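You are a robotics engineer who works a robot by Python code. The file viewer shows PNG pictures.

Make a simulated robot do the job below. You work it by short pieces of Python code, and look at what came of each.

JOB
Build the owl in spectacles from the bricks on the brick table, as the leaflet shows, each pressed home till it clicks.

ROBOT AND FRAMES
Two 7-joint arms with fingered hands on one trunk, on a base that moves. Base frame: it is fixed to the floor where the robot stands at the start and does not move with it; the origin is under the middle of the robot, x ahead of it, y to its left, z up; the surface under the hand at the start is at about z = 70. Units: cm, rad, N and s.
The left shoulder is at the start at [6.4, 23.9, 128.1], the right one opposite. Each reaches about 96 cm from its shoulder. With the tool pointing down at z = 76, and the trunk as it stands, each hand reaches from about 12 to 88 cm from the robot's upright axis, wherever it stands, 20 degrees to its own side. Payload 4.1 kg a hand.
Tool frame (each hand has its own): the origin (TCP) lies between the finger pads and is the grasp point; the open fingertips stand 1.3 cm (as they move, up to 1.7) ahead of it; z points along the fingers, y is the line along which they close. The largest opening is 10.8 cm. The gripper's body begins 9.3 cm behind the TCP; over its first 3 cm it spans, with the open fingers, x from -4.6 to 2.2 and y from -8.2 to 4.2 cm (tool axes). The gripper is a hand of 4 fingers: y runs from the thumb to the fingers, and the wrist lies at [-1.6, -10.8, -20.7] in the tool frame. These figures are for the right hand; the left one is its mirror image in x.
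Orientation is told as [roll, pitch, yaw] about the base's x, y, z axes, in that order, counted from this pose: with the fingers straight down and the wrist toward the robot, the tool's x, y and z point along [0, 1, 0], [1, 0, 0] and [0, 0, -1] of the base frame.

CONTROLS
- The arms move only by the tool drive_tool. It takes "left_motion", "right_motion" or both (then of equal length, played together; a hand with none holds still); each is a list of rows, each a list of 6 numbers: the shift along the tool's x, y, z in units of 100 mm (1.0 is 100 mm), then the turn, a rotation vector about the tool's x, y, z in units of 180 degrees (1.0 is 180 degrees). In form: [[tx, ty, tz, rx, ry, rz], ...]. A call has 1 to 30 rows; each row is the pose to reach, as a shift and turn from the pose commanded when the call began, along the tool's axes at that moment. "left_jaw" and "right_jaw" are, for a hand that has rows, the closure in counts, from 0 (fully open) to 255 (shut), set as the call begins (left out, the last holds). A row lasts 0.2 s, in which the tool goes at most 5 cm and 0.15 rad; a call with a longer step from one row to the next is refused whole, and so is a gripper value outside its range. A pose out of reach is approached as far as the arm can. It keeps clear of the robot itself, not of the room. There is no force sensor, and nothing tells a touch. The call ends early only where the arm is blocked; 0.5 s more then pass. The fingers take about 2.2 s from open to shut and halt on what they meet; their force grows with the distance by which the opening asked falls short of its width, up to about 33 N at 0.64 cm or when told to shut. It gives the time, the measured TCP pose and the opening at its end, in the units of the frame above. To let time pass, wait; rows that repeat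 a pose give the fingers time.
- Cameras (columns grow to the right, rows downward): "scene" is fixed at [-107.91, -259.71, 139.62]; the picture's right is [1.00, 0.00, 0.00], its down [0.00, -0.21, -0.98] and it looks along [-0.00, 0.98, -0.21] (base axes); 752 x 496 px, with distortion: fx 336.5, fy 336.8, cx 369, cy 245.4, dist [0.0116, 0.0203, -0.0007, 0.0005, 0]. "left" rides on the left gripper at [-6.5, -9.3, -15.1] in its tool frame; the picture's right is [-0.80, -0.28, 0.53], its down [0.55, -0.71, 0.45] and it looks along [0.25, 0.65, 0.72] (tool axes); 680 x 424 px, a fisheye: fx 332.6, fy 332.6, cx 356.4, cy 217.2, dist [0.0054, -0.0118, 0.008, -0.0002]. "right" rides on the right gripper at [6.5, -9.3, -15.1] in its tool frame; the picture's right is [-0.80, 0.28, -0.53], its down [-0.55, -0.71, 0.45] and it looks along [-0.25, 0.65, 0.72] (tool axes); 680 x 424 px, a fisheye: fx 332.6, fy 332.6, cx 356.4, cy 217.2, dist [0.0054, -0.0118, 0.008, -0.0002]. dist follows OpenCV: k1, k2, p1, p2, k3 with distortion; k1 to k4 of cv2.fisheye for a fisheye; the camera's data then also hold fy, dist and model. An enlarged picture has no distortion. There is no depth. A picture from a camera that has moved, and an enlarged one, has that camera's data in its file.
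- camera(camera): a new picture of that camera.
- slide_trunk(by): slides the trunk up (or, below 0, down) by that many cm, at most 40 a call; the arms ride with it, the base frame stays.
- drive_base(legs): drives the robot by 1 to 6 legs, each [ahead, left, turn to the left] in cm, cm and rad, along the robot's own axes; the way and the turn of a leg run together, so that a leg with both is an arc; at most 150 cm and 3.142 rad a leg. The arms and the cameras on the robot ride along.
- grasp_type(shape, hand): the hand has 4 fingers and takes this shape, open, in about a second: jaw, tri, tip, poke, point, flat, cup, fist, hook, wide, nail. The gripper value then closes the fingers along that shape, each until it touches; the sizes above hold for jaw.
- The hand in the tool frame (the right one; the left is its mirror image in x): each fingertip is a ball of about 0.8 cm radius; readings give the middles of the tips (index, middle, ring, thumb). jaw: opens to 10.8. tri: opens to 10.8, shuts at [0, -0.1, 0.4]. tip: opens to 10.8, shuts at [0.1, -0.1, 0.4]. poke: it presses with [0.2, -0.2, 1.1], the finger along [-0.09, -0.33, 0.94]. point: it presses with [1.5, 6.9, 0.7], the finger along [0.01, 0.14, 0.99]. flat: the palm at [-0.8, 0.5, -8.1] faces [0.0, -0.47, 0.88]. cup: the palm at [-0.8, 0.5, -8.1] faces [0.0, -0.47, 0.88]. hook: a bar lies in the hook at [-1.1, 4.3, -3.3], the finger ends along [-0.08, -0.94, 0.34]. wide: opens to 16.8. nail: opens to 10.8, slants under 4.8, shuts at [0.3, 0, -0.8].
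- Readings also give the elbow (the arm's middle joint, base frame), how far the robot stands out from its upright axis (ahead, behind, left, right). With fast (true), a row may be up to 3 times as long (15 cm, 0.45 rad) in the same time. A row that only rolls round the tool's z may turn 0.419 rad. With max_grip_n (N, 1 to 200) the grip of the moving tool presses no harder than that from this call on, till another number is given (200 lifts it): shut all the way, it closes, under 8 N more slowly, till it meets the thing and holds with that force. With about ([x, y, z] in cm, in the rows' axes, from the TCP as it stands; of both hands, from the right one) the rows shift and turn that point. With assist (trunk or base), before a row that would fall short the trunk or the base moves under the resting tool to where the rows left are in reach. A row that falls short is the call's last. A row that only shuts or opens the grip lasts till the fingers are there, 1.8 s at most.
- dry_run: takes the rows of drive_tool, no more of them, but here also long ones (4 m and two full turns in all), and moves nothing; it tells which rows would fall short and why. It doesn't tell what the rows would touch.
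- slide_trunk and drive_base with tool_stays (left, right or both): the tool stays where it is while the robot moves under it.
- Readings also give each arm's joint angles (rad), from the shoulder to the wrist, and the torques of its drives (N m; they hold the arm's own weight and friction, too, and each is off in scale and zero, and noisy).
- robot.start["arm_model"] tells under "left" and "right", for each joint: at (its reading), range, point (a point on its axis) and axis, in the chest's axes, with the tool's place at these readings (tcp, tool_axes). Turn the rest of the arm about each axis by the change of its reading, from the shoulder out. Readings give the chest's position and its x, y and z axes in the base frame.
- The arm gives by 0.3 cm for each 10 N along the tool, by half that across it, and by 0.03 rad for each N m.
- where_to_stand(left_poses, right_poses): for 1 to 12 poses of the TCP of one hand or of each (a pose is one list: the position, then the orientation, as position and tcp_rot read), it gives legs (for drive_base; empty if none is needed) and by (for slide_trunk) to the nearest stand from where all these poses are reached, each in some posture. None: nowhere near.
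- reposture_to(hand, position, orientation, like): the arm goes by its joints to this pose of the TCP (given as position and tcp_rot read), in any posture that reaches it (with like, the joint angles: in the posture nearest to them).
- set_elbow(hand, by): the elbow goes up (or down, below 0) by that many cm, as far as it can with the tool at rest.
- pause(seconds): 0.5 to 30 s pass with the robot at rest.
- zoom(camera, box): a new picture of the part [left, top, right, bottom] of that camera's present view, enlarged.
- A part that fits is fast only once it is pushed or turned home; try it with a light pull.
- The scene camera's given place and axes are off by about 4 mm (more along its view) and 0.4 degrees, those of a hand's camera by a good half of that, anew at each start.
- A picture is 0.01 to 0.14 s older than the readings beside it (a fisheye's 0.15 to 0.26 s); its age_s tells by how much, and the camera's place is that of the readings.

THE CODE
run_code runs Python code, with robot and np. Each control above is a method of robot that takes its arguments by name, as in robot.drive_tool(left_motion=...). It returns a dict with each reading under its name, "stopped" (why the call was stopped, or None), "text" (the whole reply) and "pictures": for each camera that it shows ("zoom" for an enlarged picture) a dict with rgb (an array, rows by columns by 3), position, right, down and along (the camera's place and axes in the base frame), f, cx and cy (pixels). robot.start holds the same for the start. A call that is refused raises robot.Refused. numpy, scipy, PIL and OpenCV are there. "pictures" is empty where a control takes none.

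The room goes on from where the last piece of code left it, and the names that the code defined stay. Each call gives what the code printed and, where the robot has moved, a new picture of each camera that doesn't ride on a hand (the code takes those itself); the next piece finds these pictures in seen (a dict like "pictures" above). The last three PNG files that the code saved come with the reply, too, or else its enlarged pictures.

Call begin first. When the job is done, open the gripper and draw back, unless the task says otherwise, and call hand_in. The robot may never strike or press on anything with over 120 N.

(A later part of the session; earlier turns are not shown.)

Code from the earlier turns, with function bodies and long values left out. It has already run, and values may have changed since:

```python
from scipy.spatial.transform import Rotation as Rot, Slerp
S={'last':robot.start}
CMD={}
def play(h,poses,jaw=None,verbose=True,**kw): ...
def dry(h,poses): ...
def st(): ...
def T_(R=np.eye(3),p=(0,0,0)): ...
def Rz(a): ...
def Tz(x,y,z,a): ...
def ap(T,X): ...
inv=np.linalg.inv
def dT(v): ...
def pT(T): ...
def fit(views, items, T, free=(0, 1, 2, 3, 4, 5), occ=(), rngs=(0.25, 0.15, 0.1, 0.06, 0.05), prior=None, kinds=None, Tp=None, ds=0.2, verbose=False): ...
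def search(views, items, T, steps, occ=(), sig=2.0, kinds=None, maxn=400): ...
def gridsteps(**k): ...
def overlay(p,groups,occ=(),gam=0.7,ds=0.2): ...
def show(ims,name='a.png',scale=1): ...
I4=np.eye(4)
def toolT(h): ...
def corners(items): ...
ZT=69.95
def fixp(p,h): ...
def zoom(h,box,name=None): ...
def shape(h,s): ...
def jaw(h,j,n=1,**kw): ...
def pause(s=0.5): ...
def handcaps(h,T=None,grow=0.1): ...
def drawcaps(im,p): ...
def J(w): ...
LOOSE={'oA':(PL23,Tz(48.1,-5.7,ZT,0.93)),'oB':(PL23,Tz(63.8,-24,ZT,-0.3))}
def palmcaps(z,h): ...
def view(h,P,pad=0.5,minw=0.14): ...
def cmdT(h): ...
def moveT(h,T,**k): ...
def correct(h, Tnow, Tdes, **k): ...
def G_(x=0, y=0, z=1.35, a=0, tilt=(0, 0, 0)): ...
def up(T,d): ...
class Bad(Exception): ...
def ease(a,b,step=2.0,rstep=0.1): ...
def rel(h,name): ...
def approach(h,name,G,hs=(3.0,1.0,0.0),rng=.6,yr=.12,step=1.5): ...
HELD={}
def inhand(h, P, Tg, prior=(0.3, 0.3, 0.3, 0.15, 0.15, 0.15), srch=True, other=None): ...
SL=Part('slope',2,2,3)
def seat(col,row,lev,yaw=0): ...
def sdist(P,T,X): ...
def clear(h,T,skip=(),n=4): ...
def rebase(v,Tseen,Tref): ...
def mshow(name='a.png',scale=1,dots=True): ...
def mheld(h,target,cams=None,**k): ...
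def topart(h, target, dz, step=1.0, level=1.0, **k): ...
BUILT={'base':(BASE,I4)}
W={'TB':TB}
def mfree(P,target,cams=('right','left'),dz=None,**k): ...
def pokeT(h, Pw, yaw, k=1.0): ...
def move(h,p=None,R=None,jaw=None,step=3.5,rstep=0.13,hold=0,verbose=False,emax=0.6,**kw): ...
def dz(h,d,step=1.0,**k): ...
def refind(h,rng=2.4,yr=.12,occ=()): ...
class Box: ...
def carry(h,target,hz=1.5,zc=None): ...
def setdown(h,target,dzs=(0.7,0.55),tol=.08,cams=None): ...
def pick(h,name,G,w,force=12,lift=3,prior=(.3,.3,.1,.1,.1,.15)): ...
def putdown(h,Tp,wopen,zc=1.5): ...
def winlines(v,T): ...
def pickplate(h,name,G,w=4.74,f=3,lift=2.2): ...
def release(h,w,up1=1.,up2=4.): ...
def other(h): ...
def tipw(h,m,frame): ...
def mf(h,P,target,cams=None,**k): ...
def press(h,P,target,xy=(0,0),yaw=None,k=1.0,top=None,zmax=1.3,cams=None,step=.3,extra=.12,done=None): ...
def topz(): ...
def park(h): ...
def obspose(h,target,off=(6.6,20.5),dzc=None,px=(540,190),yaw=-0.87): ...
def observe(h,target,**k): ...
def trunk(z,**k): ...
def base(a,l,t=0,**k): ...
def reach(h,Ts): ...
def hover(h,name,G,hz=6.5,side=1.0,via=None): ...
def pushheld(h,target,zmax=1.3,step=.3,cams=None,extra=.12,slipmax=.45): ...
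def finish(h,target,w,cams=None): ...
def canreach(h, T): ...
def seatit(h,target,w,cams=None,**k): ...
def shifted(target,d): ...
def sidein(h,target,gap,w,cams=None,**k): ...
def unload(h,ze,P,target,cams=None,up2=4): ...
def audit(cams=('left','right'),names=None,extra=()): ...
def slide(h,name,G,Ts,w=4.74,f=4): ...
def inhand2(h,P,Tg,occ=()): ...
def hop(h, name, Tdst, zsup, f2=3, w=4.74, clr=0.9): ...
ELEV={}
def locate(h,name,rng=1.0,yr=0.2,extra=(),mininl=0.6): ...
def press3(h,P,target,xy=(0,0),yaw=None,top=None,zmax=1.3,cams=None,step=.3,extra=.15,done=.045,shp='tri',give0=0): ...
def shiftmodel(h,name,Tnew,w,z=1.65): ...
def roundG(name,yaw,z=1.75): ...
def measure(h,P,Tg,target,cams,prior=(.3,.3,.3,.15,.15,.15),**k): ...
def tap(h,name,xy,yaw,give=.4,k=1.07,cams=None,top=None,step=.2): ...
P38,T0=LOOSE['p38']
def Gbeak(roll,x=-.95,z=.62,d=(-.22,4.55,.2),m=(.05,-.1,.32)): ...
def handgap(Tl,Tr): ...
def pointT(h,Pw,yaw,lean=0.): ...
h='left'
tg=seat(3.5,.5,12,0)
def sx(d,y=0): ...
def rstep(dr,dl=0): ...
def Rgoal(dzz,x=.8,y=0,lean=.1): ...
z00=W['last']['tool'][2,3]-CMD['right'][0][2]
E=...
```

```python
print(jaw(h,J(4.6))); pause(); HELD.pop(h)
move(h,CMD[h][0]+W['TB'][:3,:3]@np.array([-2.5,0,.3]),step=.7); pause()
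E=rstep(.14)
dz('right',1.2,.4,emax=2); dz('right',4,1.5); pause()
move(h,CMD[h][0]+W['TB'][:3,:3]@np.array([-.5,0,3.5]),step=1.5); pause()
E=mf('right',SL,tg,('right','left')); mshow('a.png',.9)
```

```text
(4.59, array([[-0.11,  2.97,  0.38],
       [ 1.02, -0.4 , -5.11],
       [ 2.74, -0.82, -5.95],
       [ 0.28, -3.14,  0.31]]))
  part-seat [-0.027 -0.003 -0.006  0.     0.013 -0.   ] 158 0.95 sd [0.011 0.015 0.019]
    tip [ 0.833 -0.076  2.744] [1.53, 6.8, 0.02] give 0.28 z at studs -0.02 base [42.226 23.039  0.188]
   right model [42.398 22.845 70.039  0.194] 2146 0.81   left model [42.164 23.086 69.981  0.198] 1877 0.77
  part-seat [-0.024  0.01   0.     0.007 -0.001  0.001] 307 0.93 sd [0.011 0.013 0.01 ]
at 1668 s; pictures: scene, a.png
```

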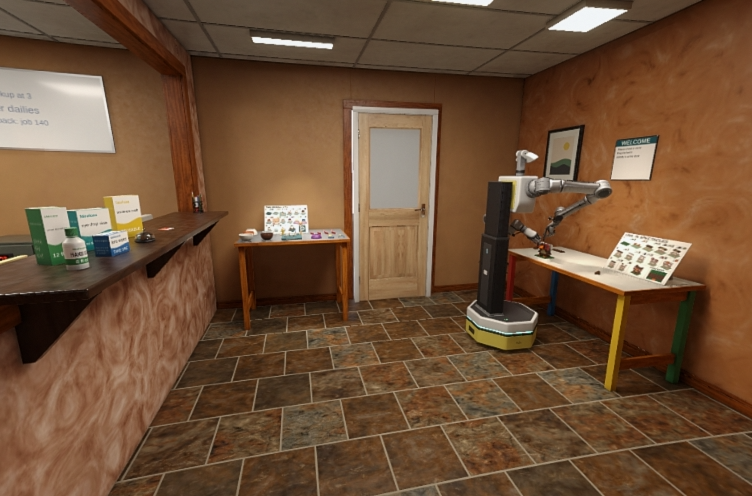

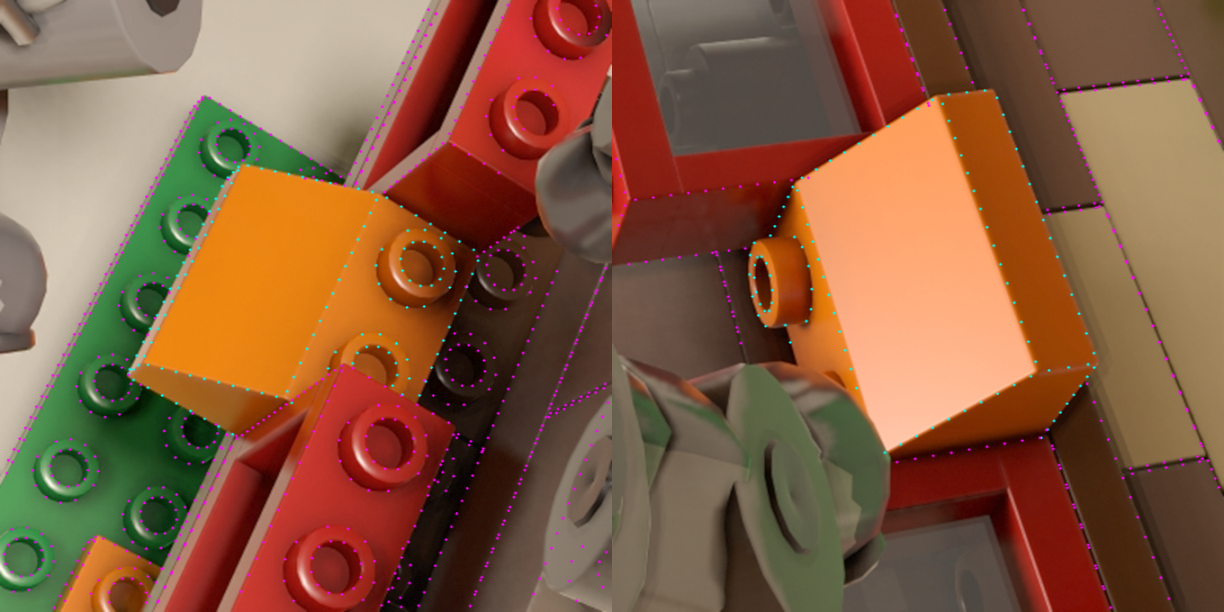

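```python
BUILT['os']=(SL,tg); ELEV.pop('os',None)
vs=audit()
show([overlay(v,[[(P,W['TB']@L) for P,L in BUILT.values()]]) for v in vs],scale=.9)
```

```text
base [ 0.011  0.001 -0.01   0.001  0.002 -0.   ] 1526 0.77 sd z 0.010
oA [ 0.01  -0.01   0.023 -0.015 -0.02  -0.   ] 263 0.78 sd z 0.030
oB [-0.032 -0.002  0.009  0.003  0.015 -0.004] 194 0.79 sd z 0.072
b26 [ 0.036 -0.011 -0.006 -0.001 -0.012 -0.001] 196 0.84 sd z 0.051
t24 [ 0.002 -0.009 -0.006 -0.003 -0.008 -0.002] 141 0.82 sd z 0.057
s2 [-0.014 -0.023  0.017 -0.005  0.02  -0.005] 182 0.82 sd z 0.023
s3 [-0.009 -0.052  0.02  -0.006  0.016 -0.001] 162 0.68 sd z 0.054
t22 [-0.001 -0.008  0.029  0.002  0.    -0.001] 46 0.8 sd z 0.066
bB [-0.006  0.013  0.007 -0.005 -0.    -0.013] 44 0.82 sd z 0.065
bA [-0.021 -0.019  0.006  0.014 -0.    -0.008] 63 0.63 sd z 0.068
pA [-0.007 -0.005 -0.014 -0.003  0.012  0.003] 281 0.9 sd z 0.037
pB [-0.008 -0.001 -0.012  0.     0.007  0.002] 285 0.88 sd z 0.025
w18 [ 0.012  0.015 -0.017  0.007 -0.017  0.003] 227 0.89 sd z 0.027
rA [ 0.016 -0.005  0.01  -0.002 -0.001  0.   ] 52 0.73 sd z 0.153
rB unseen
wA [ 0.001 -0.011 -0.054 -0.01   0.008 -0.004] 414 0.67 sd z 0.014
wB [-0.043  0.014  0.013 -0.001 -0.018  0.001] 209 0.76 sd z 0.017
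gB [ 0.004  0.     0.003 -0.001  0.004  0.006] 454 0.85 sd z 0.008
gA [ 0.017 -0.002 -0.002 -0.    -0.005  0.002] 528 0.83 sd z 0.009
os [-0.024  0.003  0.001  0.003 -0.001  0.001] 376 0.94 sd z 0.009
at 1668 s; pictures: a.png
```

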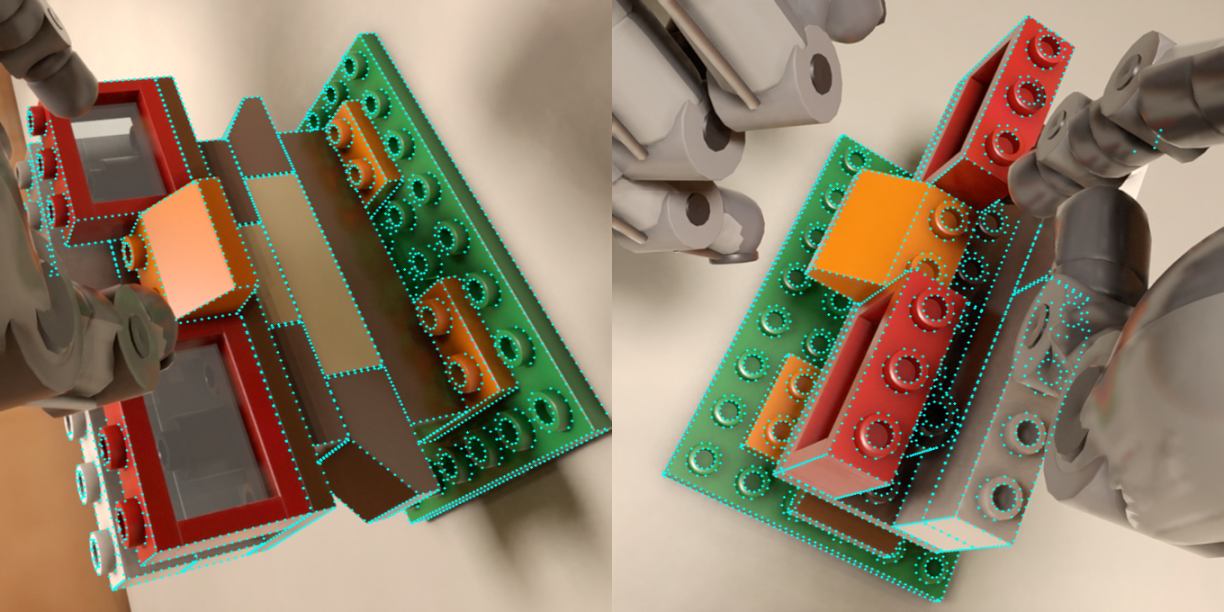

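```python
dz('right',3,1.5); move('right',[47,-2,90],[0,0,1.1])
move('left',[32,33,86],step=2.5); move('left',[44,48,84],[0,0,-1.42])
T38=LOOSE['p38'][1]
TS1=T38@Tz(-4.9,3.7,0,np.pi/2); TS4=T38@Tz(-4.9,-3.7,0,-np.pi/2)
GL=G_(x=.7,z=1.5,a=-np.pi/2); GR=G_(x=.7,z=1.5,a=np.pi/2)
print(pT(TS1),pT(TS4)); print(canreach('left',TS1@GL)); print(canreach('left',LOOSE['s1'][1]@GL)); print(canreach('right',LOOSE['s4'][1]@GR)); print(canreach('right',TS4@GR))
hover('left','s1',GL); im=locate('left','s1',2.0,.4); show([im])
```

```text
[59.832 48.081 69.95   0.     0.     1.823] [61.677 40.915 69.95   0.     0.    -1.319]
every row is in reach
every row is in reach
every row is in reach
every row is in reach
s1 [49.856 54.365 69.969  0.     0.     0.168] 172 0.95 0.0122
at 1679 s; pictures: scene, a.png
```

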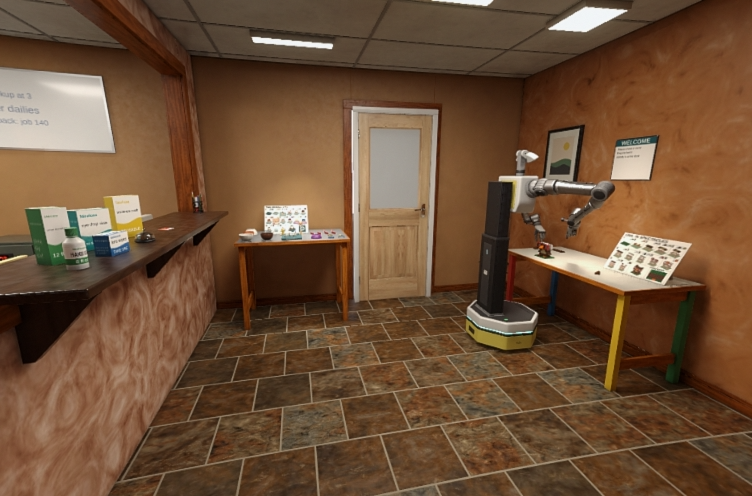

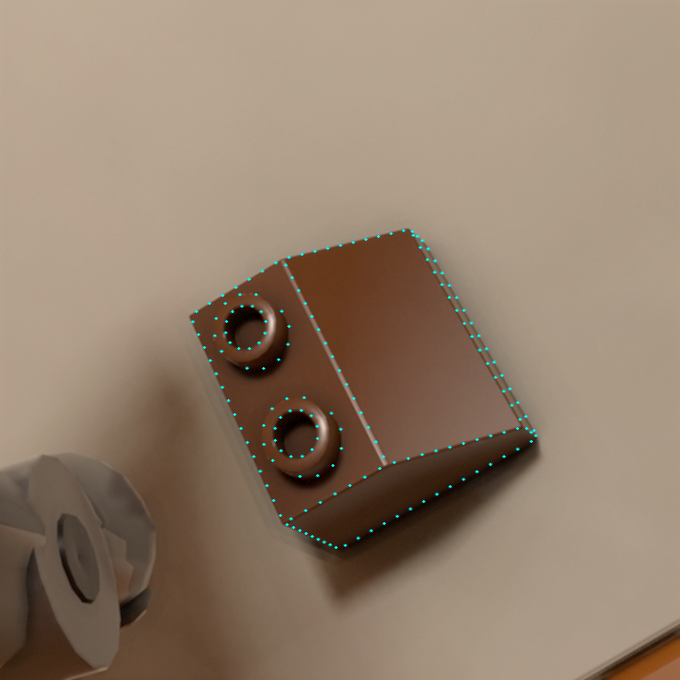

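```python
h='left'
TS1=T38@Tz(-6.7,3.7,0,np.pi/2); TS4=T38@Tz(-6.7,-3.7,0,-np.pi/2)
pick(h,'s1',G_(x=.55,z=1.45,a=-np.pi/2),3.14,force=12,lift=3)
im=putdown(h,TS1,4.3,zc=3); show([im],'b.png')
print(pT(inv(T38)@LOOSE['s1'][1]))
```

```text
[(0.29, 'table'), (8.53, 'p38'), (19.96, 'M:base'), (21.05, 'M:s3')]
s1 [49.853 54.376 69.977  0.     0.     0.168] 172 0.99 0.0113
s1 [49.868 54.412 69.96   0.     0.     0.17 ] 157 0.96 0.0095
  rel [ 0.576 -0.029  4.406 -0.001 -0.003 -1.576]
s1 [49.857 54.406 69.966  0.     0.     0.172] 166 0.95 0.0131
  rel [ 0.5   -0.083  1.421 -0.002  0.004 -1.571]
2.71 [[-0.12, 1.87, 0.41], [0.88, -0.29, -6.33], [2.81, -0.47, -7.17], [0.05, -2.31, 0.34]]
inhand [-0.136 -0.53  -1.405 -0.013  0.018  1.562] {'n': 143, 'inl': 0.92, 'rms': 0.009, 'sd': array([0.027, 0.053, 0.066, 0.014, 0.013, 0.009])}
put [(0.18, 'table'), (1.13, 'p38'), (10.8, 'M:wB'), (11.61, 'M:w18')]
inhand [-0.201 -0.571 -1.33   0.002  0.022  1.559] {'n': 144, 'inl': 0.85, 'rms': 0.0094, 'sd': array([0.036, 0.057, 0.076, 0.014, 0.015, 0.009])}
s1 [58.342 47.63  69.983  0.     0.     1.779] 167 0.93 0.0111
[-6.456  3.634  0.033  0.     0.     1.527]
at 1700 s; pictures: scene, a.png, b.png
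```

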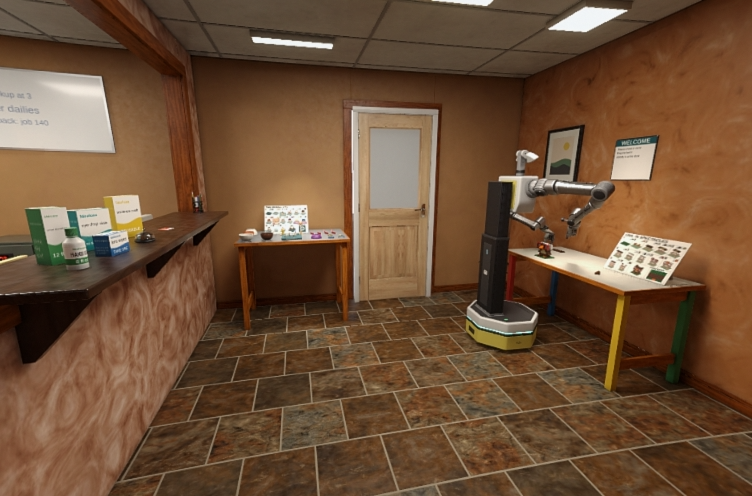

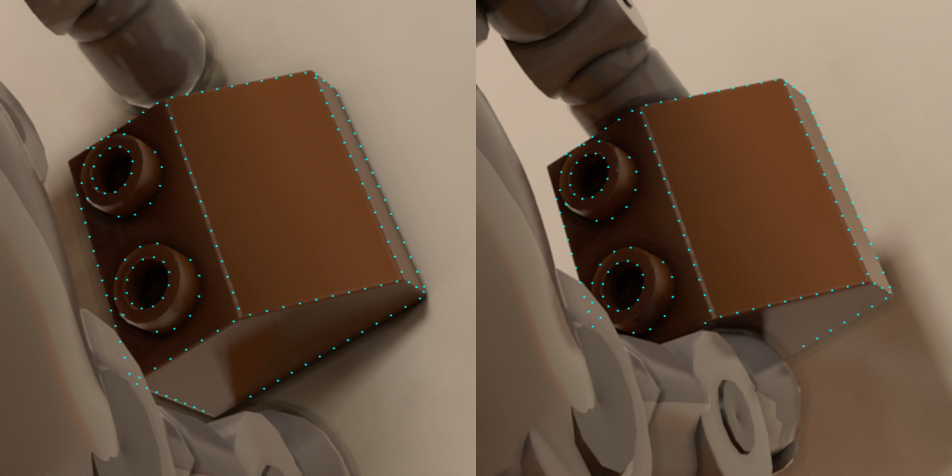

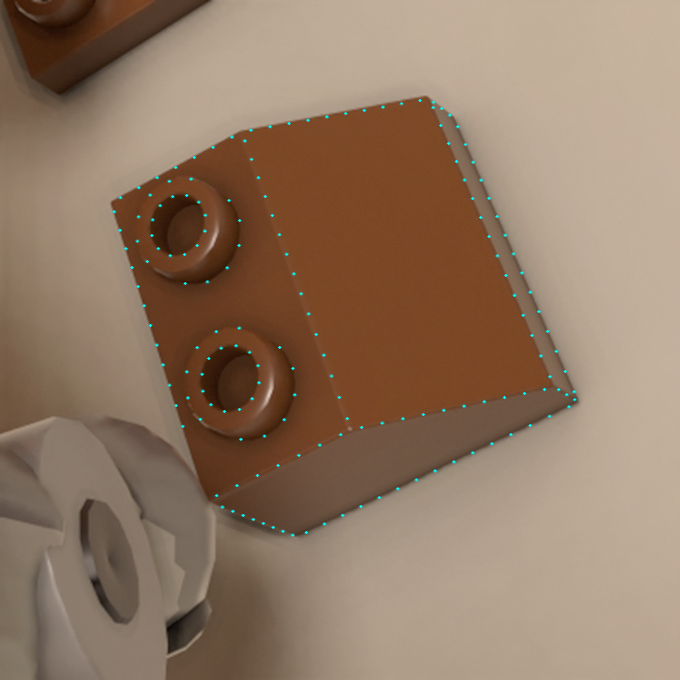

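```python
dz('left',6,2); move('left',[48,64,86],[0,0,-.1])
h='right'
shape(h,'jaw'); shape(h,'tip'); jaw(h,J(4.7),max_grip_n=12); pause()
GR=G_(x=.55,z=1.45,a=np.pi/2)
print(clear(h,LOOSE['s4'][1]@GR,skip=['s4']))
hover(h,'s4',GR); im=locate(h,'s4',2.0,.4); show([im]); print(clear(h,LOOSE['s4'][1]@GR,skip=['s4']),S['last']['right_fingertips'])
```

```text
[(0.13, 'table'), (13.75, 'leaflet'), (14.16, 'stand'), (41.31, 'M:s2')]
s4 [ 53.461 -27.828  69.981   0.      0.     -0.563] 172 0.96 0.0119
[(0.16, 'table'), (13.92, 'leaflet'), (14.33, 'stand'), (41.53, 'M:s2')] [[0.04, 3.04, 0.52], [-1.02, -0.37, -5.09], [-2.75, -0.79, -6.05], [-0.36, -3.19, 0.27]]
at 1714 s; pictures: scene, a.png
```

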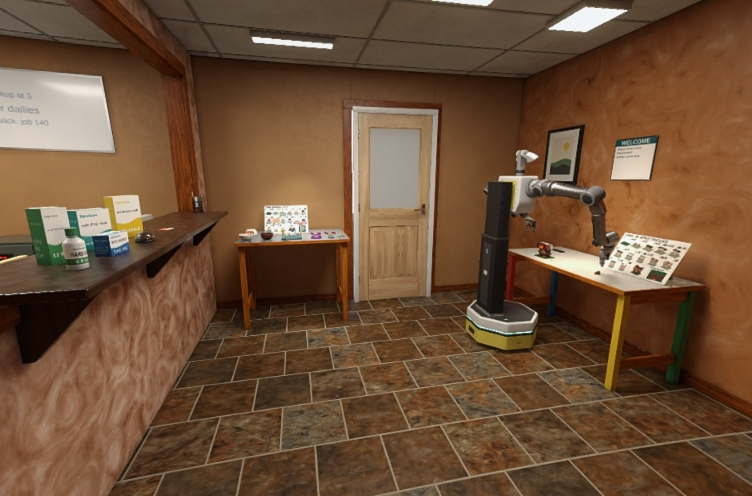

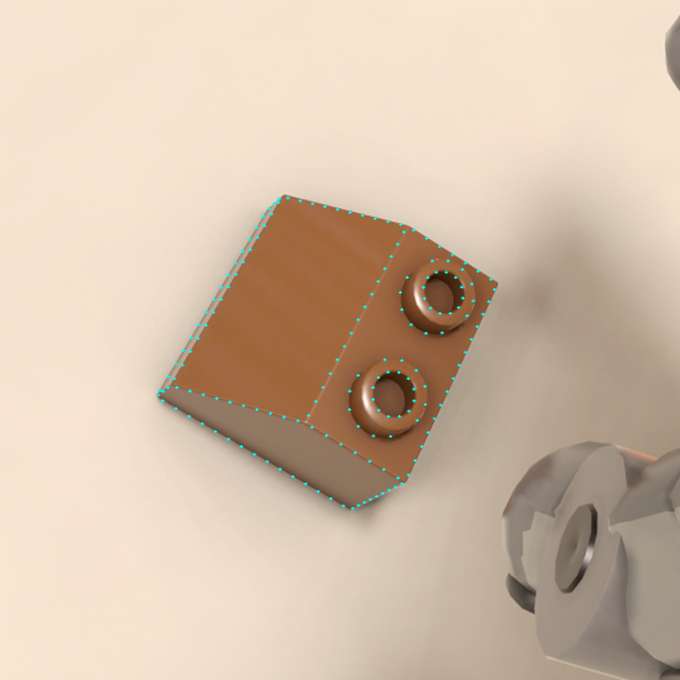

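```python
pick(h,'s4',G_(x=.55,z=1.5,a=np.pi/2),3.14,force=12,lift=3)
TS4=T38@Tz(-6.55,-3.7,0,-np.pi/2)
Tt=TS4@inv(HELD[h][2])
wp=[np.r_[CMD[h][0][:2],84],np.r_[56,5,86],np.r_[60,25,86],np.r_[Tt[:2,3],84],Tt[:3,3]+[0,0,3]]
for p in wp[1:]: print(p.round(1),clear(h,T_(Tt[:3,:3],p),n=2),handgap(toolT('left'),T_(Tt[:3,:3],p)))
print(dry(h,[(p,Tt[:3,:3]) for p in wp[1:]])[:100])
move(h,wp[0],step=2)
for p in wp[1:]: move(h,p,Tt[:3,:3],step=3)
pause(); st()
im=putdown(h,TS4,4.3,zc=1.5); show([im],'b.png')
print(pT(inv(T38)@LOOSE['s4'][1]))
```

```text
[(0.21, 'table'), (13.94, 'leaflet'), (14.34, 'stand'), (41.53, 'M:s2')]
s4 [ 53.466 -27.832  69.985   0.      0.     -0.563] 172 0.99 0.0121
s4 [ 53.536 -27.795  69.965   0.      0.     -0.569] 159 1.0 0.0085
  rel [ 0.611  0.085  4.437 -0.002 -0.004  1.578]
s4 [ 53.506 -27.844  69.962   0.      0.     -0.568] 172 0.99 0.0107
  rel [ 0.472 -0.082  1.535  0.006  0.001  1.569]
2.52 [[-0.07, 2.05, 0.41], [-0.93, -0.33, -6.41], [-2.86, -0.52, -7.1], [-0.1, -2.13, 0.25]]
inhand [-0.129  0.478 -1.514  0.007  0.002 -1.576] {'n': 141, 'inl': 0.98, 'rms': 0.0086, 'sd': array([0.025, 0.047, 0.06 , 0.014, 0.013, 0.008])}
[56  5 86] [(14.83, 'table'), (15.05, 'M:wA')] (np.float64(53.7), array([-1.3,  3.2, -8.8]), array([ 1.3,  3.2, -8.8]), 'camL-R 53.9 camR-L 53.1 cams 50.1')
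[60 25 86] [(13.39, 'M:wA'), (13.48, 'M:wB')] (np.float64(35.03), array([-1.3,  3.2, -8.8]), array([ 1.3,  3.2, -8.8]), 'camL-R 35.9 camR-L 33.1 cams 31.6')
[60.3 40.1 84. ] [(11.99, 'p38'), (12.4, 'hand')] (np.float64(20.51), array([-1.3,  3.2, -8.8]), array([  0.,  -3., -12.]), 'camL-R 22.4 camR-L 18.0 cams 18.6')
[60.3 40.1 74.5] [(3.02, 'p38'), (3.29, 'table')] (np.float64(21.11), array([-1.3,  3.2, -8.8]), array([ -0.9,  -7. , -16. ]), 'camL-R 23.6 camR-L 18.0 cams 21.6')
every row is in reach
right fingertips at the last pose, as now bent (base frame): [[62.2, 40.6, 73.
left [48.07 64.12 85.68] [-0.003  0.    -0.1  ] q [ 0.361  1.484 -1.145  2.018  0.316 -0.433  1.136] elb [10.15, 76.19, 124.66] w 4.23
right [60.41 40.06 74.26] [-0.004  0.012  0.258] q [ 0.815 -0.03  -1.426  1.131  0.145 -1.194  1.531] elb [42.66, 3.33, 102.48] w 2.55
chest [6.27, 13.7, 129.17] [5.79, 13.35, 0.176]
put [(0.38, 'table'), (1.19, 'p38'), (5.42, 's1'), (10.8, 'M:wB')]
inhand [-0.272  0.588 -1.393 -0.017  0.022 -1.567] {'n': 147, 'inl': 0.93, 'rms': 0.0104, 'sd': array([0.031, 0.056, 0.071, 0.014, 0.014, 0.009])}
s4 [60.13  40.438 69.983  0.     0.    -1.308] 172 0.98 0.0114
[-6.517 -3.776  0.033  0.     0.    -1.56 ]
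at 1745 s; pictures: scene, a.png, b.png
```

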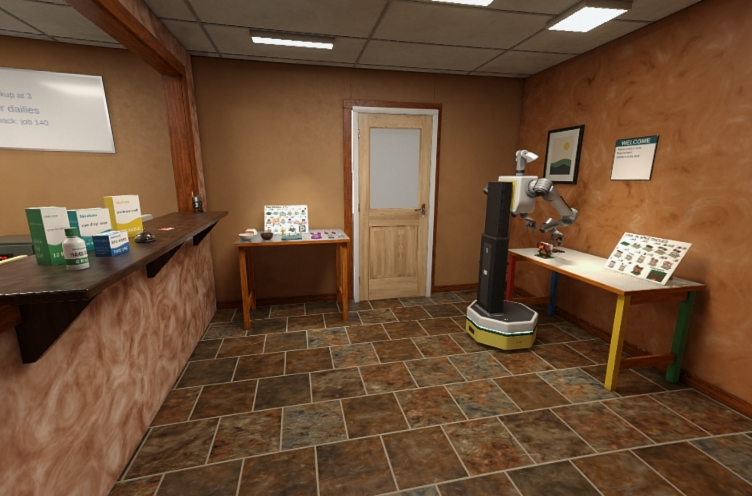

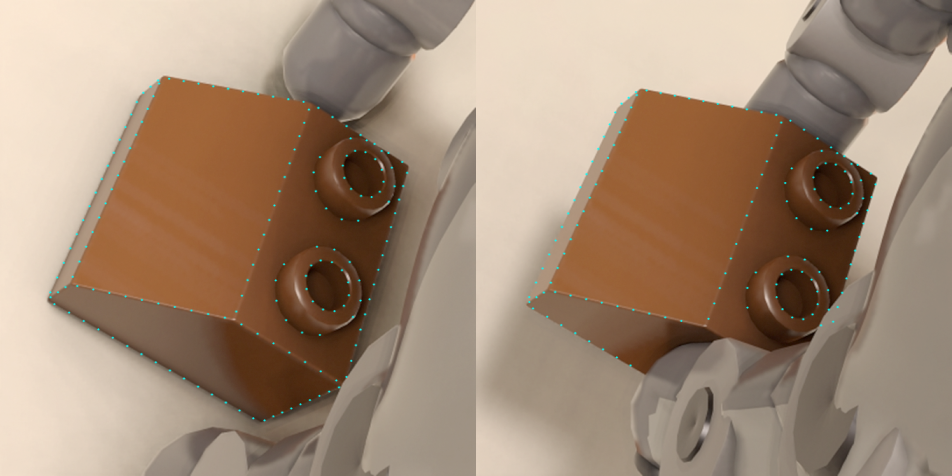

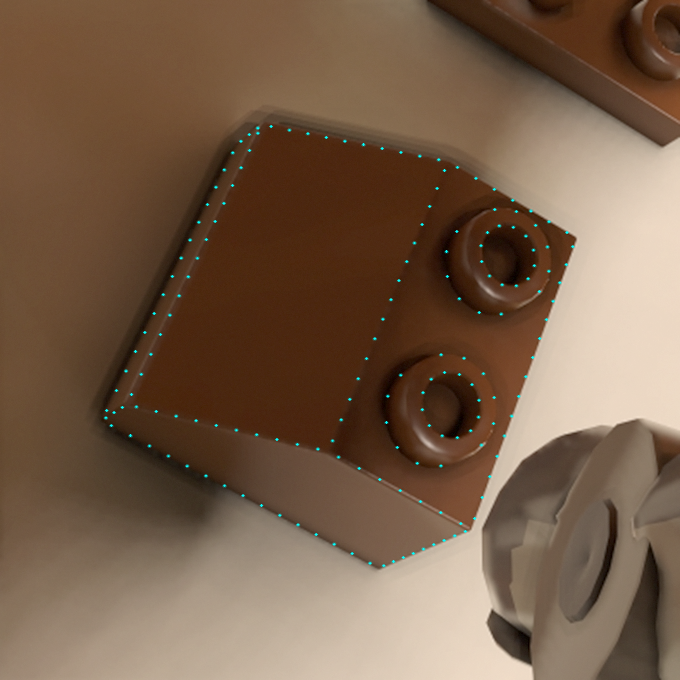

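```python
dz('right',8,2.5); move('right',[60,22,86]); move('right',[56,6,86])
h='left'; shape(h,'jaw'); shape(h,'nail'); print(jaw(h,J(5.5),max_grip_n=5)); pause()
hover(h,'p38',G_(z=.35),hz=6)
im=locate(h,'p38',.6,.06); i1=locate(h,'s1',.4,.08); i4=locate(h,'s4',.4,.08); show([im,i1,i4],scale=.6)
T38=LOOSE['p38'][1]; print(pT(inv(T38)@LOOSE['s1'][1]),pT(inv(T38)@LOOSE['s4'][1]), clear(h,T38@G_(z=.35),skip=['p38']))
print(S['last']['left_fingertips'])
```

```text
(5.49, array([[ 0.01,  3.48, -0.39],
       [ 0.92, -0.42, -5.06],
       [ 2.72, -0.78, -5.97],
       [ 0.27, -3.58, -0.46]]))
p38 [65.625 45.495 69.974  0.     0.     0.259] 670 0.87 0.0095
s1 [58.252 47.702 69.95   0.     0.     1.78 ] 91 0.99 0.009
s4 [60.133 40.481 69.972  0.     0.    -1.306] 178 0.99 0.012
[-6.563  4.02  -0.024  0.     0.     1.522] [-6.593 -3.442 -0.003  0.     0.    -1.565] [(-0.04, 'table'), (1.16, 's1'), (1.19, 's4'), (11.93, 'wall')]
[[0.01, 3.48, -0.39], [0.92, -0.42, -5.06], [2.72, -0.78, -5.97], [0.27, -3.58, -0.46]]
at 1760 s; pictures: scene, a.png
```

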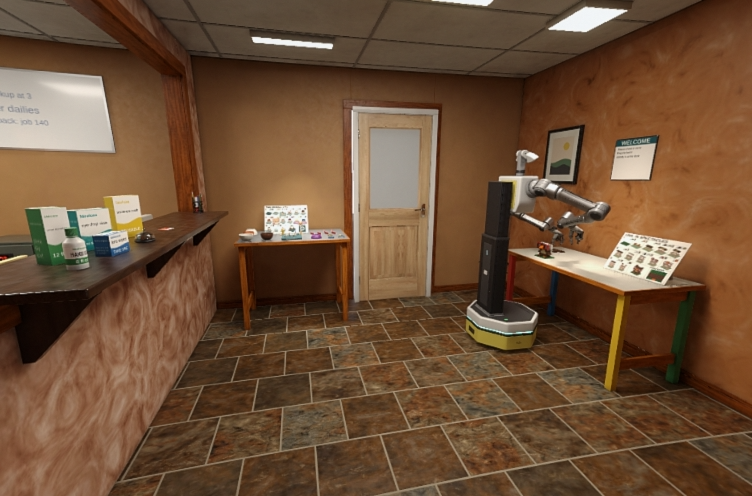

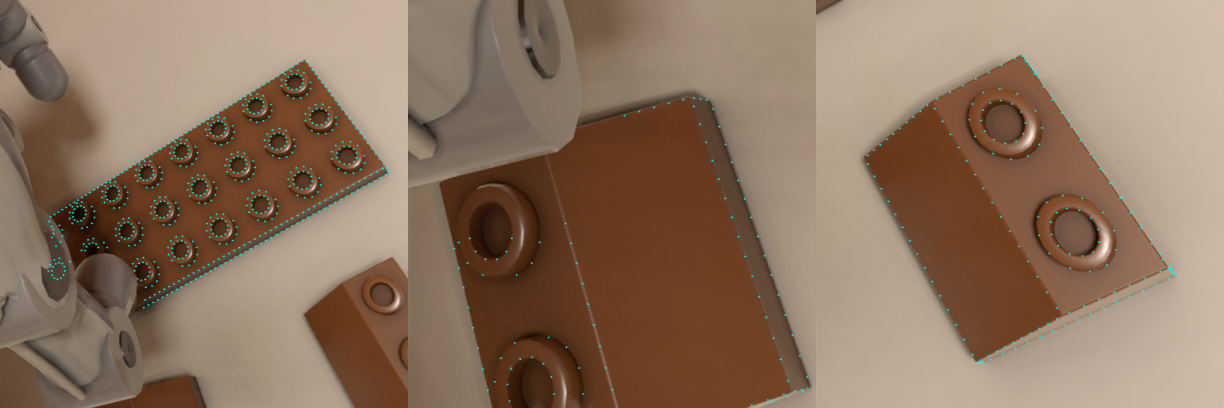

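```python
def nailgrip(h,name,G,w=4.74):
    im=approach(h,name,G,hs=(2.0,0.7,0))
    dz(h,-0.4,.3,jaw=J(w+.3),max_grip_n=5,emax=1); pause()
    im=locate(h,name,.3,.04); print(rel(h,name),S['last'][h+'_fingertips'])
    return im
GN=G_(y=-.12,z=.35)
im=nailgrip(h,'p38',GN)
T0=LOOSE['p38'][1]; p0,Ra=CMD[h]; Tg=inv(S['vleft']['tool'])@T0
print(jaw(h,255,max_grip_n=5))
r=play(h,[(p0+[0,0,d],Ra) for d in (.5,1.1,1.7,1.7)],jaw=255,max_grip_n=3); f1=r[h+'_fingertips']; t1=r['time'] if 'time' in r else None
v=view(h,corners([(P38,up(T0,1))]),pad=1)
r=play(h,[(p0+[0,0,d],Ra) for d in (1.1,.6,.3,.3)],jaw=255); f2=r[h+'_fingertips']
print(jaw(h,J(5.5))); dz(h,3,1); pause(); print(f1,f2)
best=None
for rx in (-.15,-.075,0,.075,.15):
    T=v['tool']@Tg@dT(np.array([0,0,0,rx,0,0]))
    T,s=search([v],[(P38,I4)],T,gridsteps(x=(.3,.1),y=(.3,.1),z=(.4,.2),rz=(.04,.02)),maxn=150)
    T,info=fit([v],[(P38,I4)],T,prior=(.5,.5,.5,.3,.3,.15),rngs=(.15,.1,.06,.05,.05))
    if best is None or info['inl']>best[1]['inl']: best=(T,info)
print(pT(inv(T0)@best[0]),best[1]); i2=locate(h,'p38',.6,.1); show([overlay(v,[[(P38,best[0])]]),i2],scale=.9)
```

```text
p38 [65.628 45.501 69.972  0.     0.     0.259] 670 0.87 0.0101
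p38 [65.769 45.473 69.966  0.     0.     0.259] 538 0.91 0.0097
  rel [ 0.009 -0.087  2.395 -0.003  0.002 -0.002]
p38 [65.671 45.41  69.95   0.     0.     0.258] 515 0.93 0.0101
  rel [-0.021 -0.114  1.074  0.003 -0.007 -0.002]
p38 [65.709 45.51  69.989  0.     0.     0.258] 497 0.9 0.0107
  rel [ 0.068 -0.199  0.516 -0.002  0.     0.004]
p38 [65.896 45.431 69.912  0.     0.     0.263] 452 0.93 0.01
[ 0.03  -0.216  0.135 -0.003 -0.    -0.001] [[0.05, 3.06, -0.78], [0.86, -0.28, -5.85], [2.71, -0.55, -6.62], [0.05, -3.0, -0.93]]
(4.32, array([[-0.14,  2.93, -0.76],
       [ 0.93, -0.38, -5.91],
       [ 2.71, -0.57, -6.74],
       [ 0.14, -2.85, -0.88]]))
left t 1767.8 pos [65.69 45.32 71.62] rpy [-0.005  0.004  0.262] w 4.04 err [ 0.063 -0.08  -0.079] [-0.008 -0.003 -0.004]
left t 1769.1 pos [65.86 45.33 70.52] rpy [-0.002 -0.001  0.262] w 4.07 err [ 0.233 -0.07   0.221] [-0.003 -0.007 -0.004]
(5.46, array([[-0.04,  3.34, -0.41],
       [ 0.98, -0.43, -5.11],
       [ 2.69, -0.7 , -6.  ],
       [ 0.36, -3.49, -0.54]]))
[[-0.07, 2.86, -0.8], [0.87, -0.33, -5.71], [2.69, -0.61, -6.51], [0.15, -2.78, -0.84]] [[-0.13, 2.76, -0.81], [0.87, -0.33, -5.71], [2.69, -0.61, -6.51], [0.07, -2.88, -0.88]]
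[-0.138  0.114  1.249  0.073  0.024  0.001] {'n': 445, 'inl': 0.92, 'rms': 0.0096, 'sd': array([0.027, 0.009, 0.039, 0.007, 0.006, 0.004])}
p38 [65.764 45.378 70.005  0.     0.     0.247] 565 0.87 0.01
at 1772 s; pictures: scene, a.png
```

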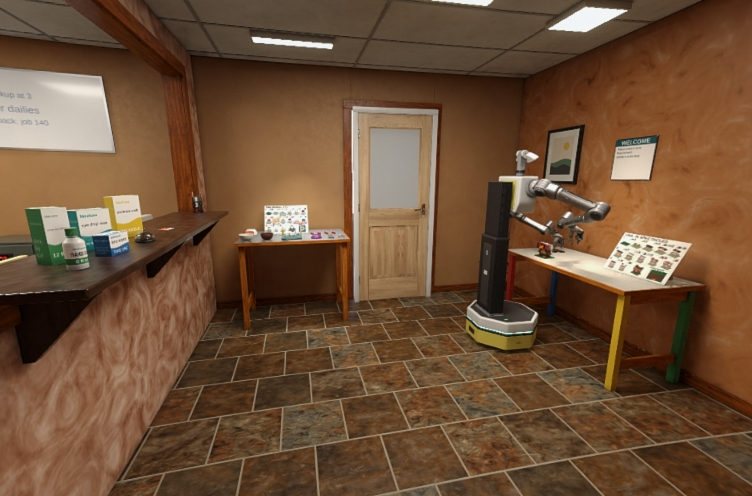

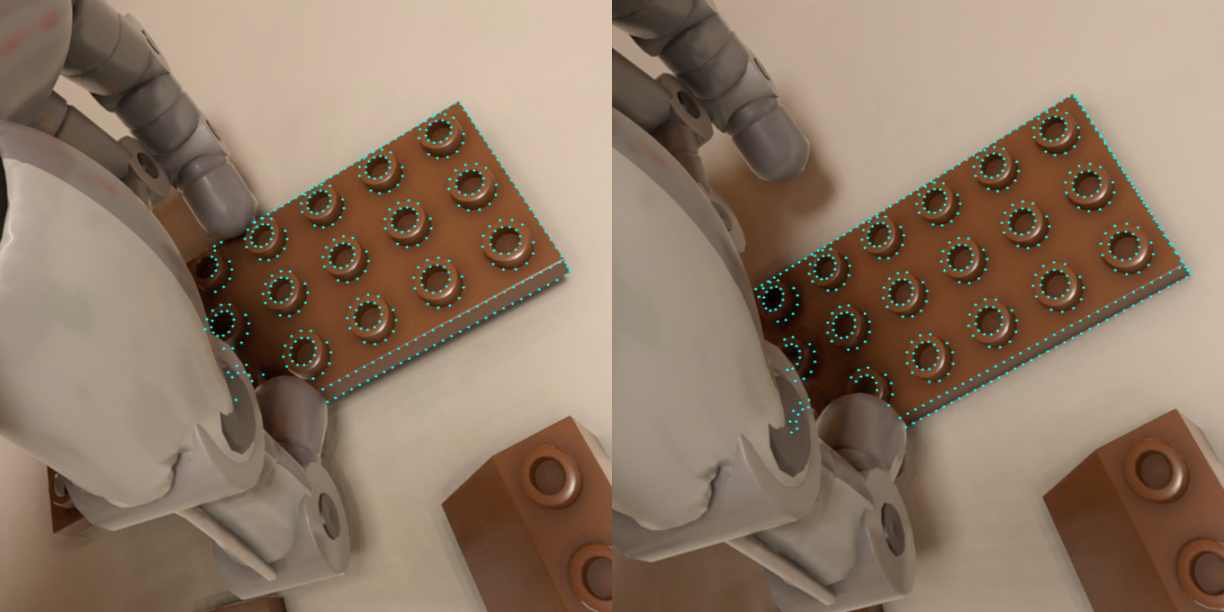

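```python
i1=locate(h,'s4',.4,.08)
Ta,Tb=LOOSE['s1'][1],LOOSE['s4'][1]
c=(ap(Ta,[.8,0,0])+ap(Tb,[.8,0,0]))/2; print(c)
im=nailgrip(h,'p38',GN)
T0=LOOSE['p38'][1]; p0,Ra=CMD[h]; print(pT(T0))
Tdst=Tz(c[0]+.1,c[1],ZT+2.32,pT(T0)[5])
Rb=Rz(pT(T0)[5])@Rot.from_rotvec([-.075,0,0]).as_matrix()@Rz(-pT(T0)[5])@Ra
p1=np.r_[p0[:2]+Tdst[:2,3]-T0[:2,3],p0[2]]; H1=2.32+.45+1.2
ps=[(p0+[0,0,H1*s],Ra) for s in (.2,.5,.8,1)]
for i in range(1,5):
    s=i/4; s=.5*s+.5*(3*s*s-2*s**3); ps.append((p0+(p1-p0)*s+[0,0,H1],Ra@Rot.from_rotvec(Rot.from_matrix(Ra.T@Rb).as_rotvec()*s).as_matrix()))
ps+=[(p1+[0,0,H1-.6],Rb),(p1+[0,0,H1-1.0],Rb),(p1+[0,0,H1-1.25],Rb)]
print(jaw(h,255,max_grip_n=5)[0])
r=play(h,ps,jaw=255,max_grip_n=3); print(r[h+'_fingertips'])
v=view(h,corners([(P38,Tdst)]),pad=1)
show([overlay(v,[[(P38,Tdst)]])])
```

```text
s4 [60.244 40.433 69.981  0.     0.    -1.31 ] 178 0.97 0.0126
[59.268 44.072 69.965]
p38 [65.77  45.382 70.002  0.     0.     0.247] 565 0.87 0.01
p38 [65.704 45.424 69.983  0.     0.     0.249] 532 0.92 0.0104
  rel [-0.015 -0.195  2.366 -0.001  0.005  0.005]
p38 [65.632 45.397 69.98   0.     0.     0.248] 511 0.93 0.0101
  rel [-0.013 -0.09   1.053 -0.004 -0.003 -0.004]
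p38 [65.729 45.334 69.963  0.     0.     0.248] 499 0.91 0.0098
  rel [ 0.089 -0.061  0.457  0.004 -0.001 -0.004]
p38 [65.6   45.378 70.003  0.     0.     0.24 ] 474 0.92 0.0109
[ 0.146 -0.014  0.117  0.004 -0.003  0.004] [[-0.11, 2.91, -0.8], [0.88, -0.4, -5.62], [2.71, -0.74, -6.49], [0.14, -3.15, -0.93]]
[65.6   45.378 70.003  0.     0.     0.24 ]
4.21
left t 1781.6 pos [59.52 44.13 72.89] rpy [-0.071  0.     0.245] w 3.96 err [0.126 0.058 0.072] [-0.005 -0.001 -0.005]
[[-0.03, 2.64, -0.81], [0.92, -0.46, -5.67], [2.7, -0.56, -6.59], [0.05, -2.86, -0.88]]
at 1782 s; pictures: scene, a.png
```

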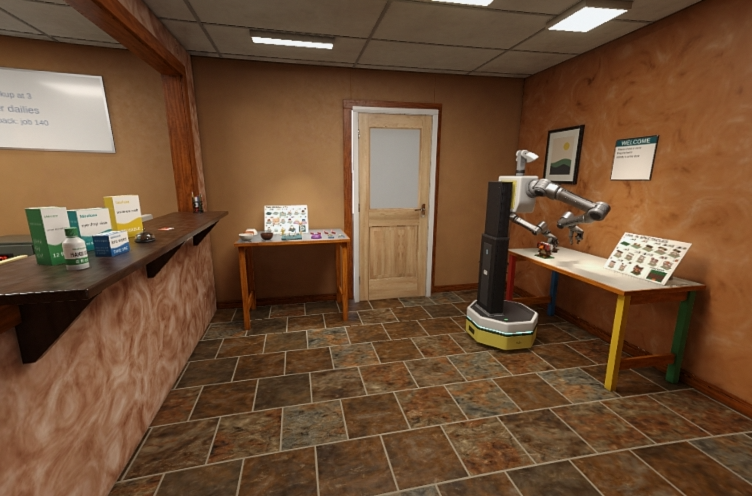

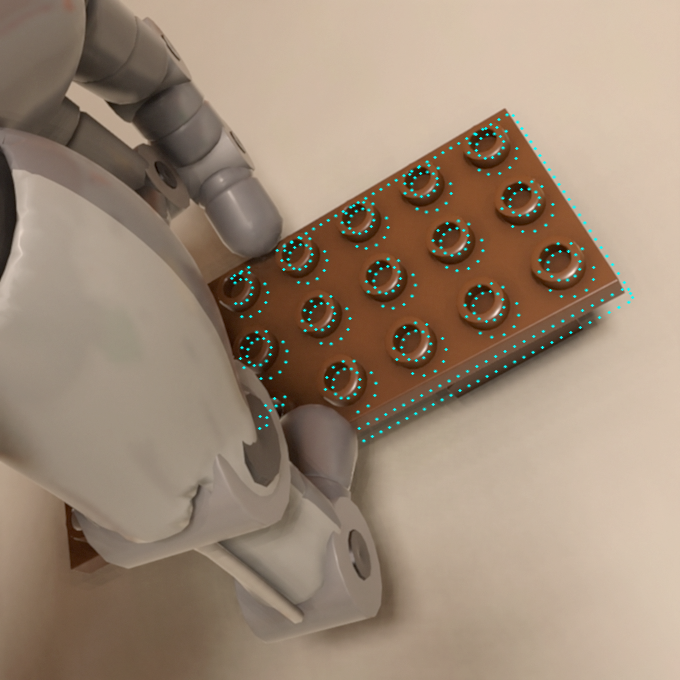

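```python
dz(h,-.15,.15,emax=1); print(jaw(h,J(5.8))); pause(); dz(h,1.5,.6); dz(h,3,1.5); pause()
LOOSE['p38']=(P38,Tdst); ELEV['p38']=(.1,.02)
im=locate(h,'p38',.6,.08); show([im]); z=zoom('scene',[535,228,585,262],'b.png')
```

```text
(5.82, array([[ 0.02,  3.62, -0.25],
       [ 0.91, -0.42, -5.12],
       [ 2.74, -0.81, -6.05],
       [ 0.32, -3.78, -0.34]]))
p38 [59.497 43.995 72.325 -0.    -0.003  0.238] 545 0.87 0.0103
at 1787 s; pictures: scene, a.png, b.png
```

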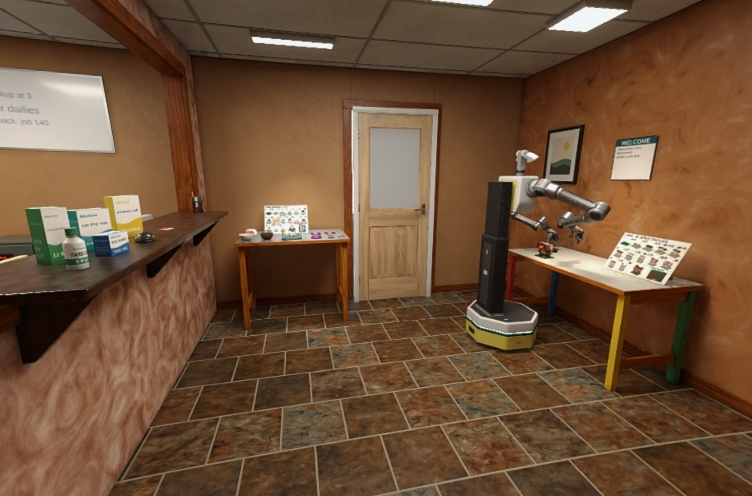

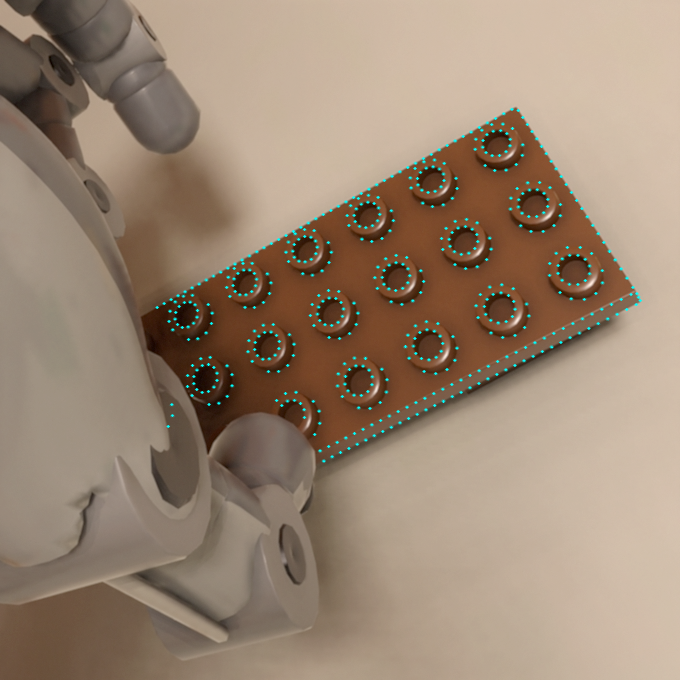

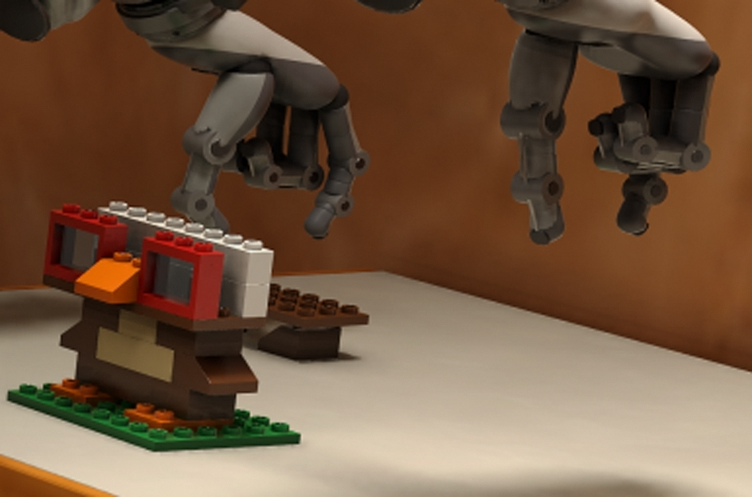

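```python
shape(h,'jaw'); shape(h,'tri'); print(jaw(h,J(6.0),max_grip_n=10)); pause()
ELEV['p38']=(.06,.01)
GT=G_(z=.66)
hover(h,'p38',GT,hz=5,side=.5)
pick(h,'p38',GT,4.74,force=10,lift=2.5,prior=(.3,.3,.15,.15,.15,.15))
print(ap(inv(HELD[h][2]),np.array(S['last']['left_fingertips'])))
```

```text
(5.88, array([[-0.92,  3.7 ,  0.51],
       [ 1.03,  3.82,  0.35],
       [ 2.79, -0.81, -6.02],
       [ 0.29, -3.58,  0.24]]))
[(1.71, 'table'), (1.76, 's4'), (2.04, 's1'), (9.85, 'M:wB')]
p38 [59.445 44.007 72.352  0.    -0.004  0.238] 601 0.86 0.0101
p38 [59.464 44.065 72.335  0.001 -0.003  0.238] 579 0.87 0.0097
  rel [-0.021 -0.021  3.608  0.002 -0.002  0.002]
p38 [59.443 44.076 72.315  0.002 -0.003  0.238] 516 0.91 0.0092
  rel [-0.003  0.039  0.594  0.    -0.003  0.002]
4.22 [[-0.89, 2.78, 0.39], [0.91, 2.8, 0.45], [2.87, -0.39, -7.06], [0.28, -3.11, 0.26]]
inhand [-0.191 -0.035 -0.589  0.012 -0.002 -0.021] {'n': 485, 'inl': 0.94, 'rms': 0.009, 'sd': array([0.022, 0.008, 0.033, 0.006, 0.006, 0.003])}
[[ 2.988 -0.791  0.203]
 [ 2.971  1.009  0.121]
 [-0.245  2.993  7.614]
 [-2.925  0.259  0.332]]
at 1801 s; pictures: scene, a.png
```

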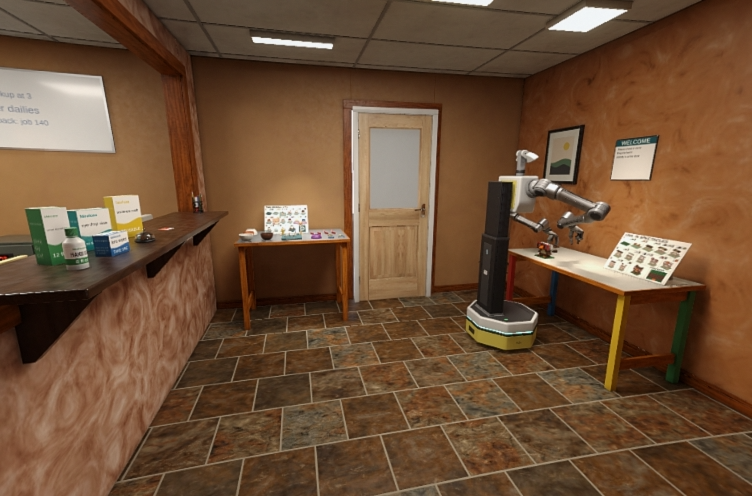

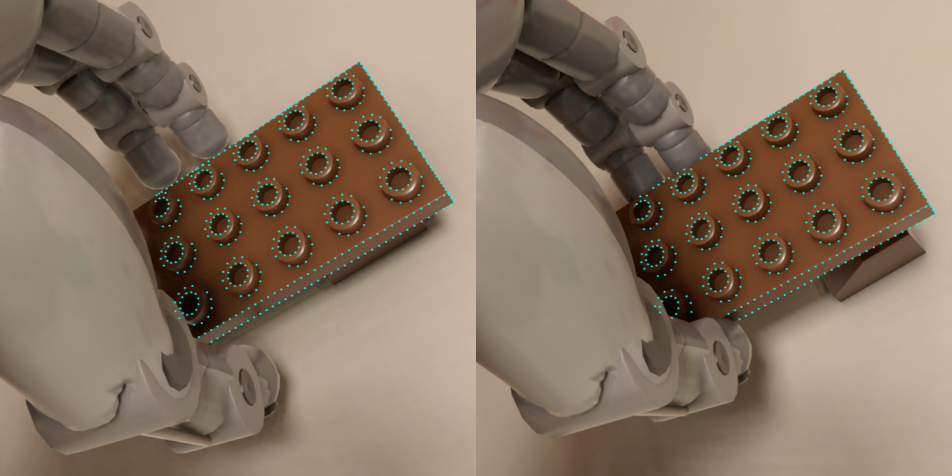

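```python
ELEV.pop('p38',None)
tg=seat(3.5,2,18,0)
dz(h,86.5-CMD[h][0][2],2)
z=zoom('scene',[525,215,595,265],'b.png')
trunk(134,tool_stays='both')
shape('right','jaw'); shape('right','poke')
Tt=W['TB']@tg@inv(HELD[h][2]); print(canreach(h,Tt), handgap(up(Tt,2),toolT('right')))
carry(h,tg,hz=1.8)
observe('right',tg); pause(); st(); print(S['last']['left_fingertips'])
E=mheld(h,tg); mshow('a.png',.9)
```

```text
trunk None
every row is in reach (np.float64(15.64), array([-1.3,  3.2, -8.8]), array([  0.,  -3., -12.]), 'camL-R 14.6 camR-L 11.9 cams 11.8')
place [41.791 22.773 82.058 -0.012  0.002  0.215] [(-0.05, 'M:wA'), (-0.04, 'M:wB'), (0.76, 'M:gB'), (1.22, 'M:gA')]
obs [55.083 16.204 80.917] [ 0.497 -0.181  1.263] [(8.73, 'M:wA'), (8.8, 'M:w18'), (9.22, 'M:pA')]
left [41.7  22.76 83.87] [-0.016  0.003  0.211] q [ 0.396  0.489 -1.524  2.126 -0.244 -1.684  1.658] elb [21.67, 54.6, 102.15] w 4.2
right [55.12 16.27 81.01] [ 0.496 -0.186  1.263] q [ 0.97   0.757 -1.909  1.482  0.187  0.358  1.29 ] elb [50.65, -22.91, 119.23] w 0.0
chest [6.26, 13.32, 134.08] [5.79, 13.35, 0.176]
[[-0.98, 2.8, 0.51], [0.92, 2.75, 0.42], [2.87, -0.39, -7.06], [0.28, -3.11, 0.26]]
   left model [42.153 22.8   69.992  0.198] 2026 0.77   right model [42.213 22.884 70.01   0.196] 2546 0.8
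  part-seat [ 0.182  0.025  1.775 -0.     0.013 -0.018] 1345 0.85 sd [0.005 0.005 0.005]
at 1819 s; pictures: scene, b.png, a.png
```

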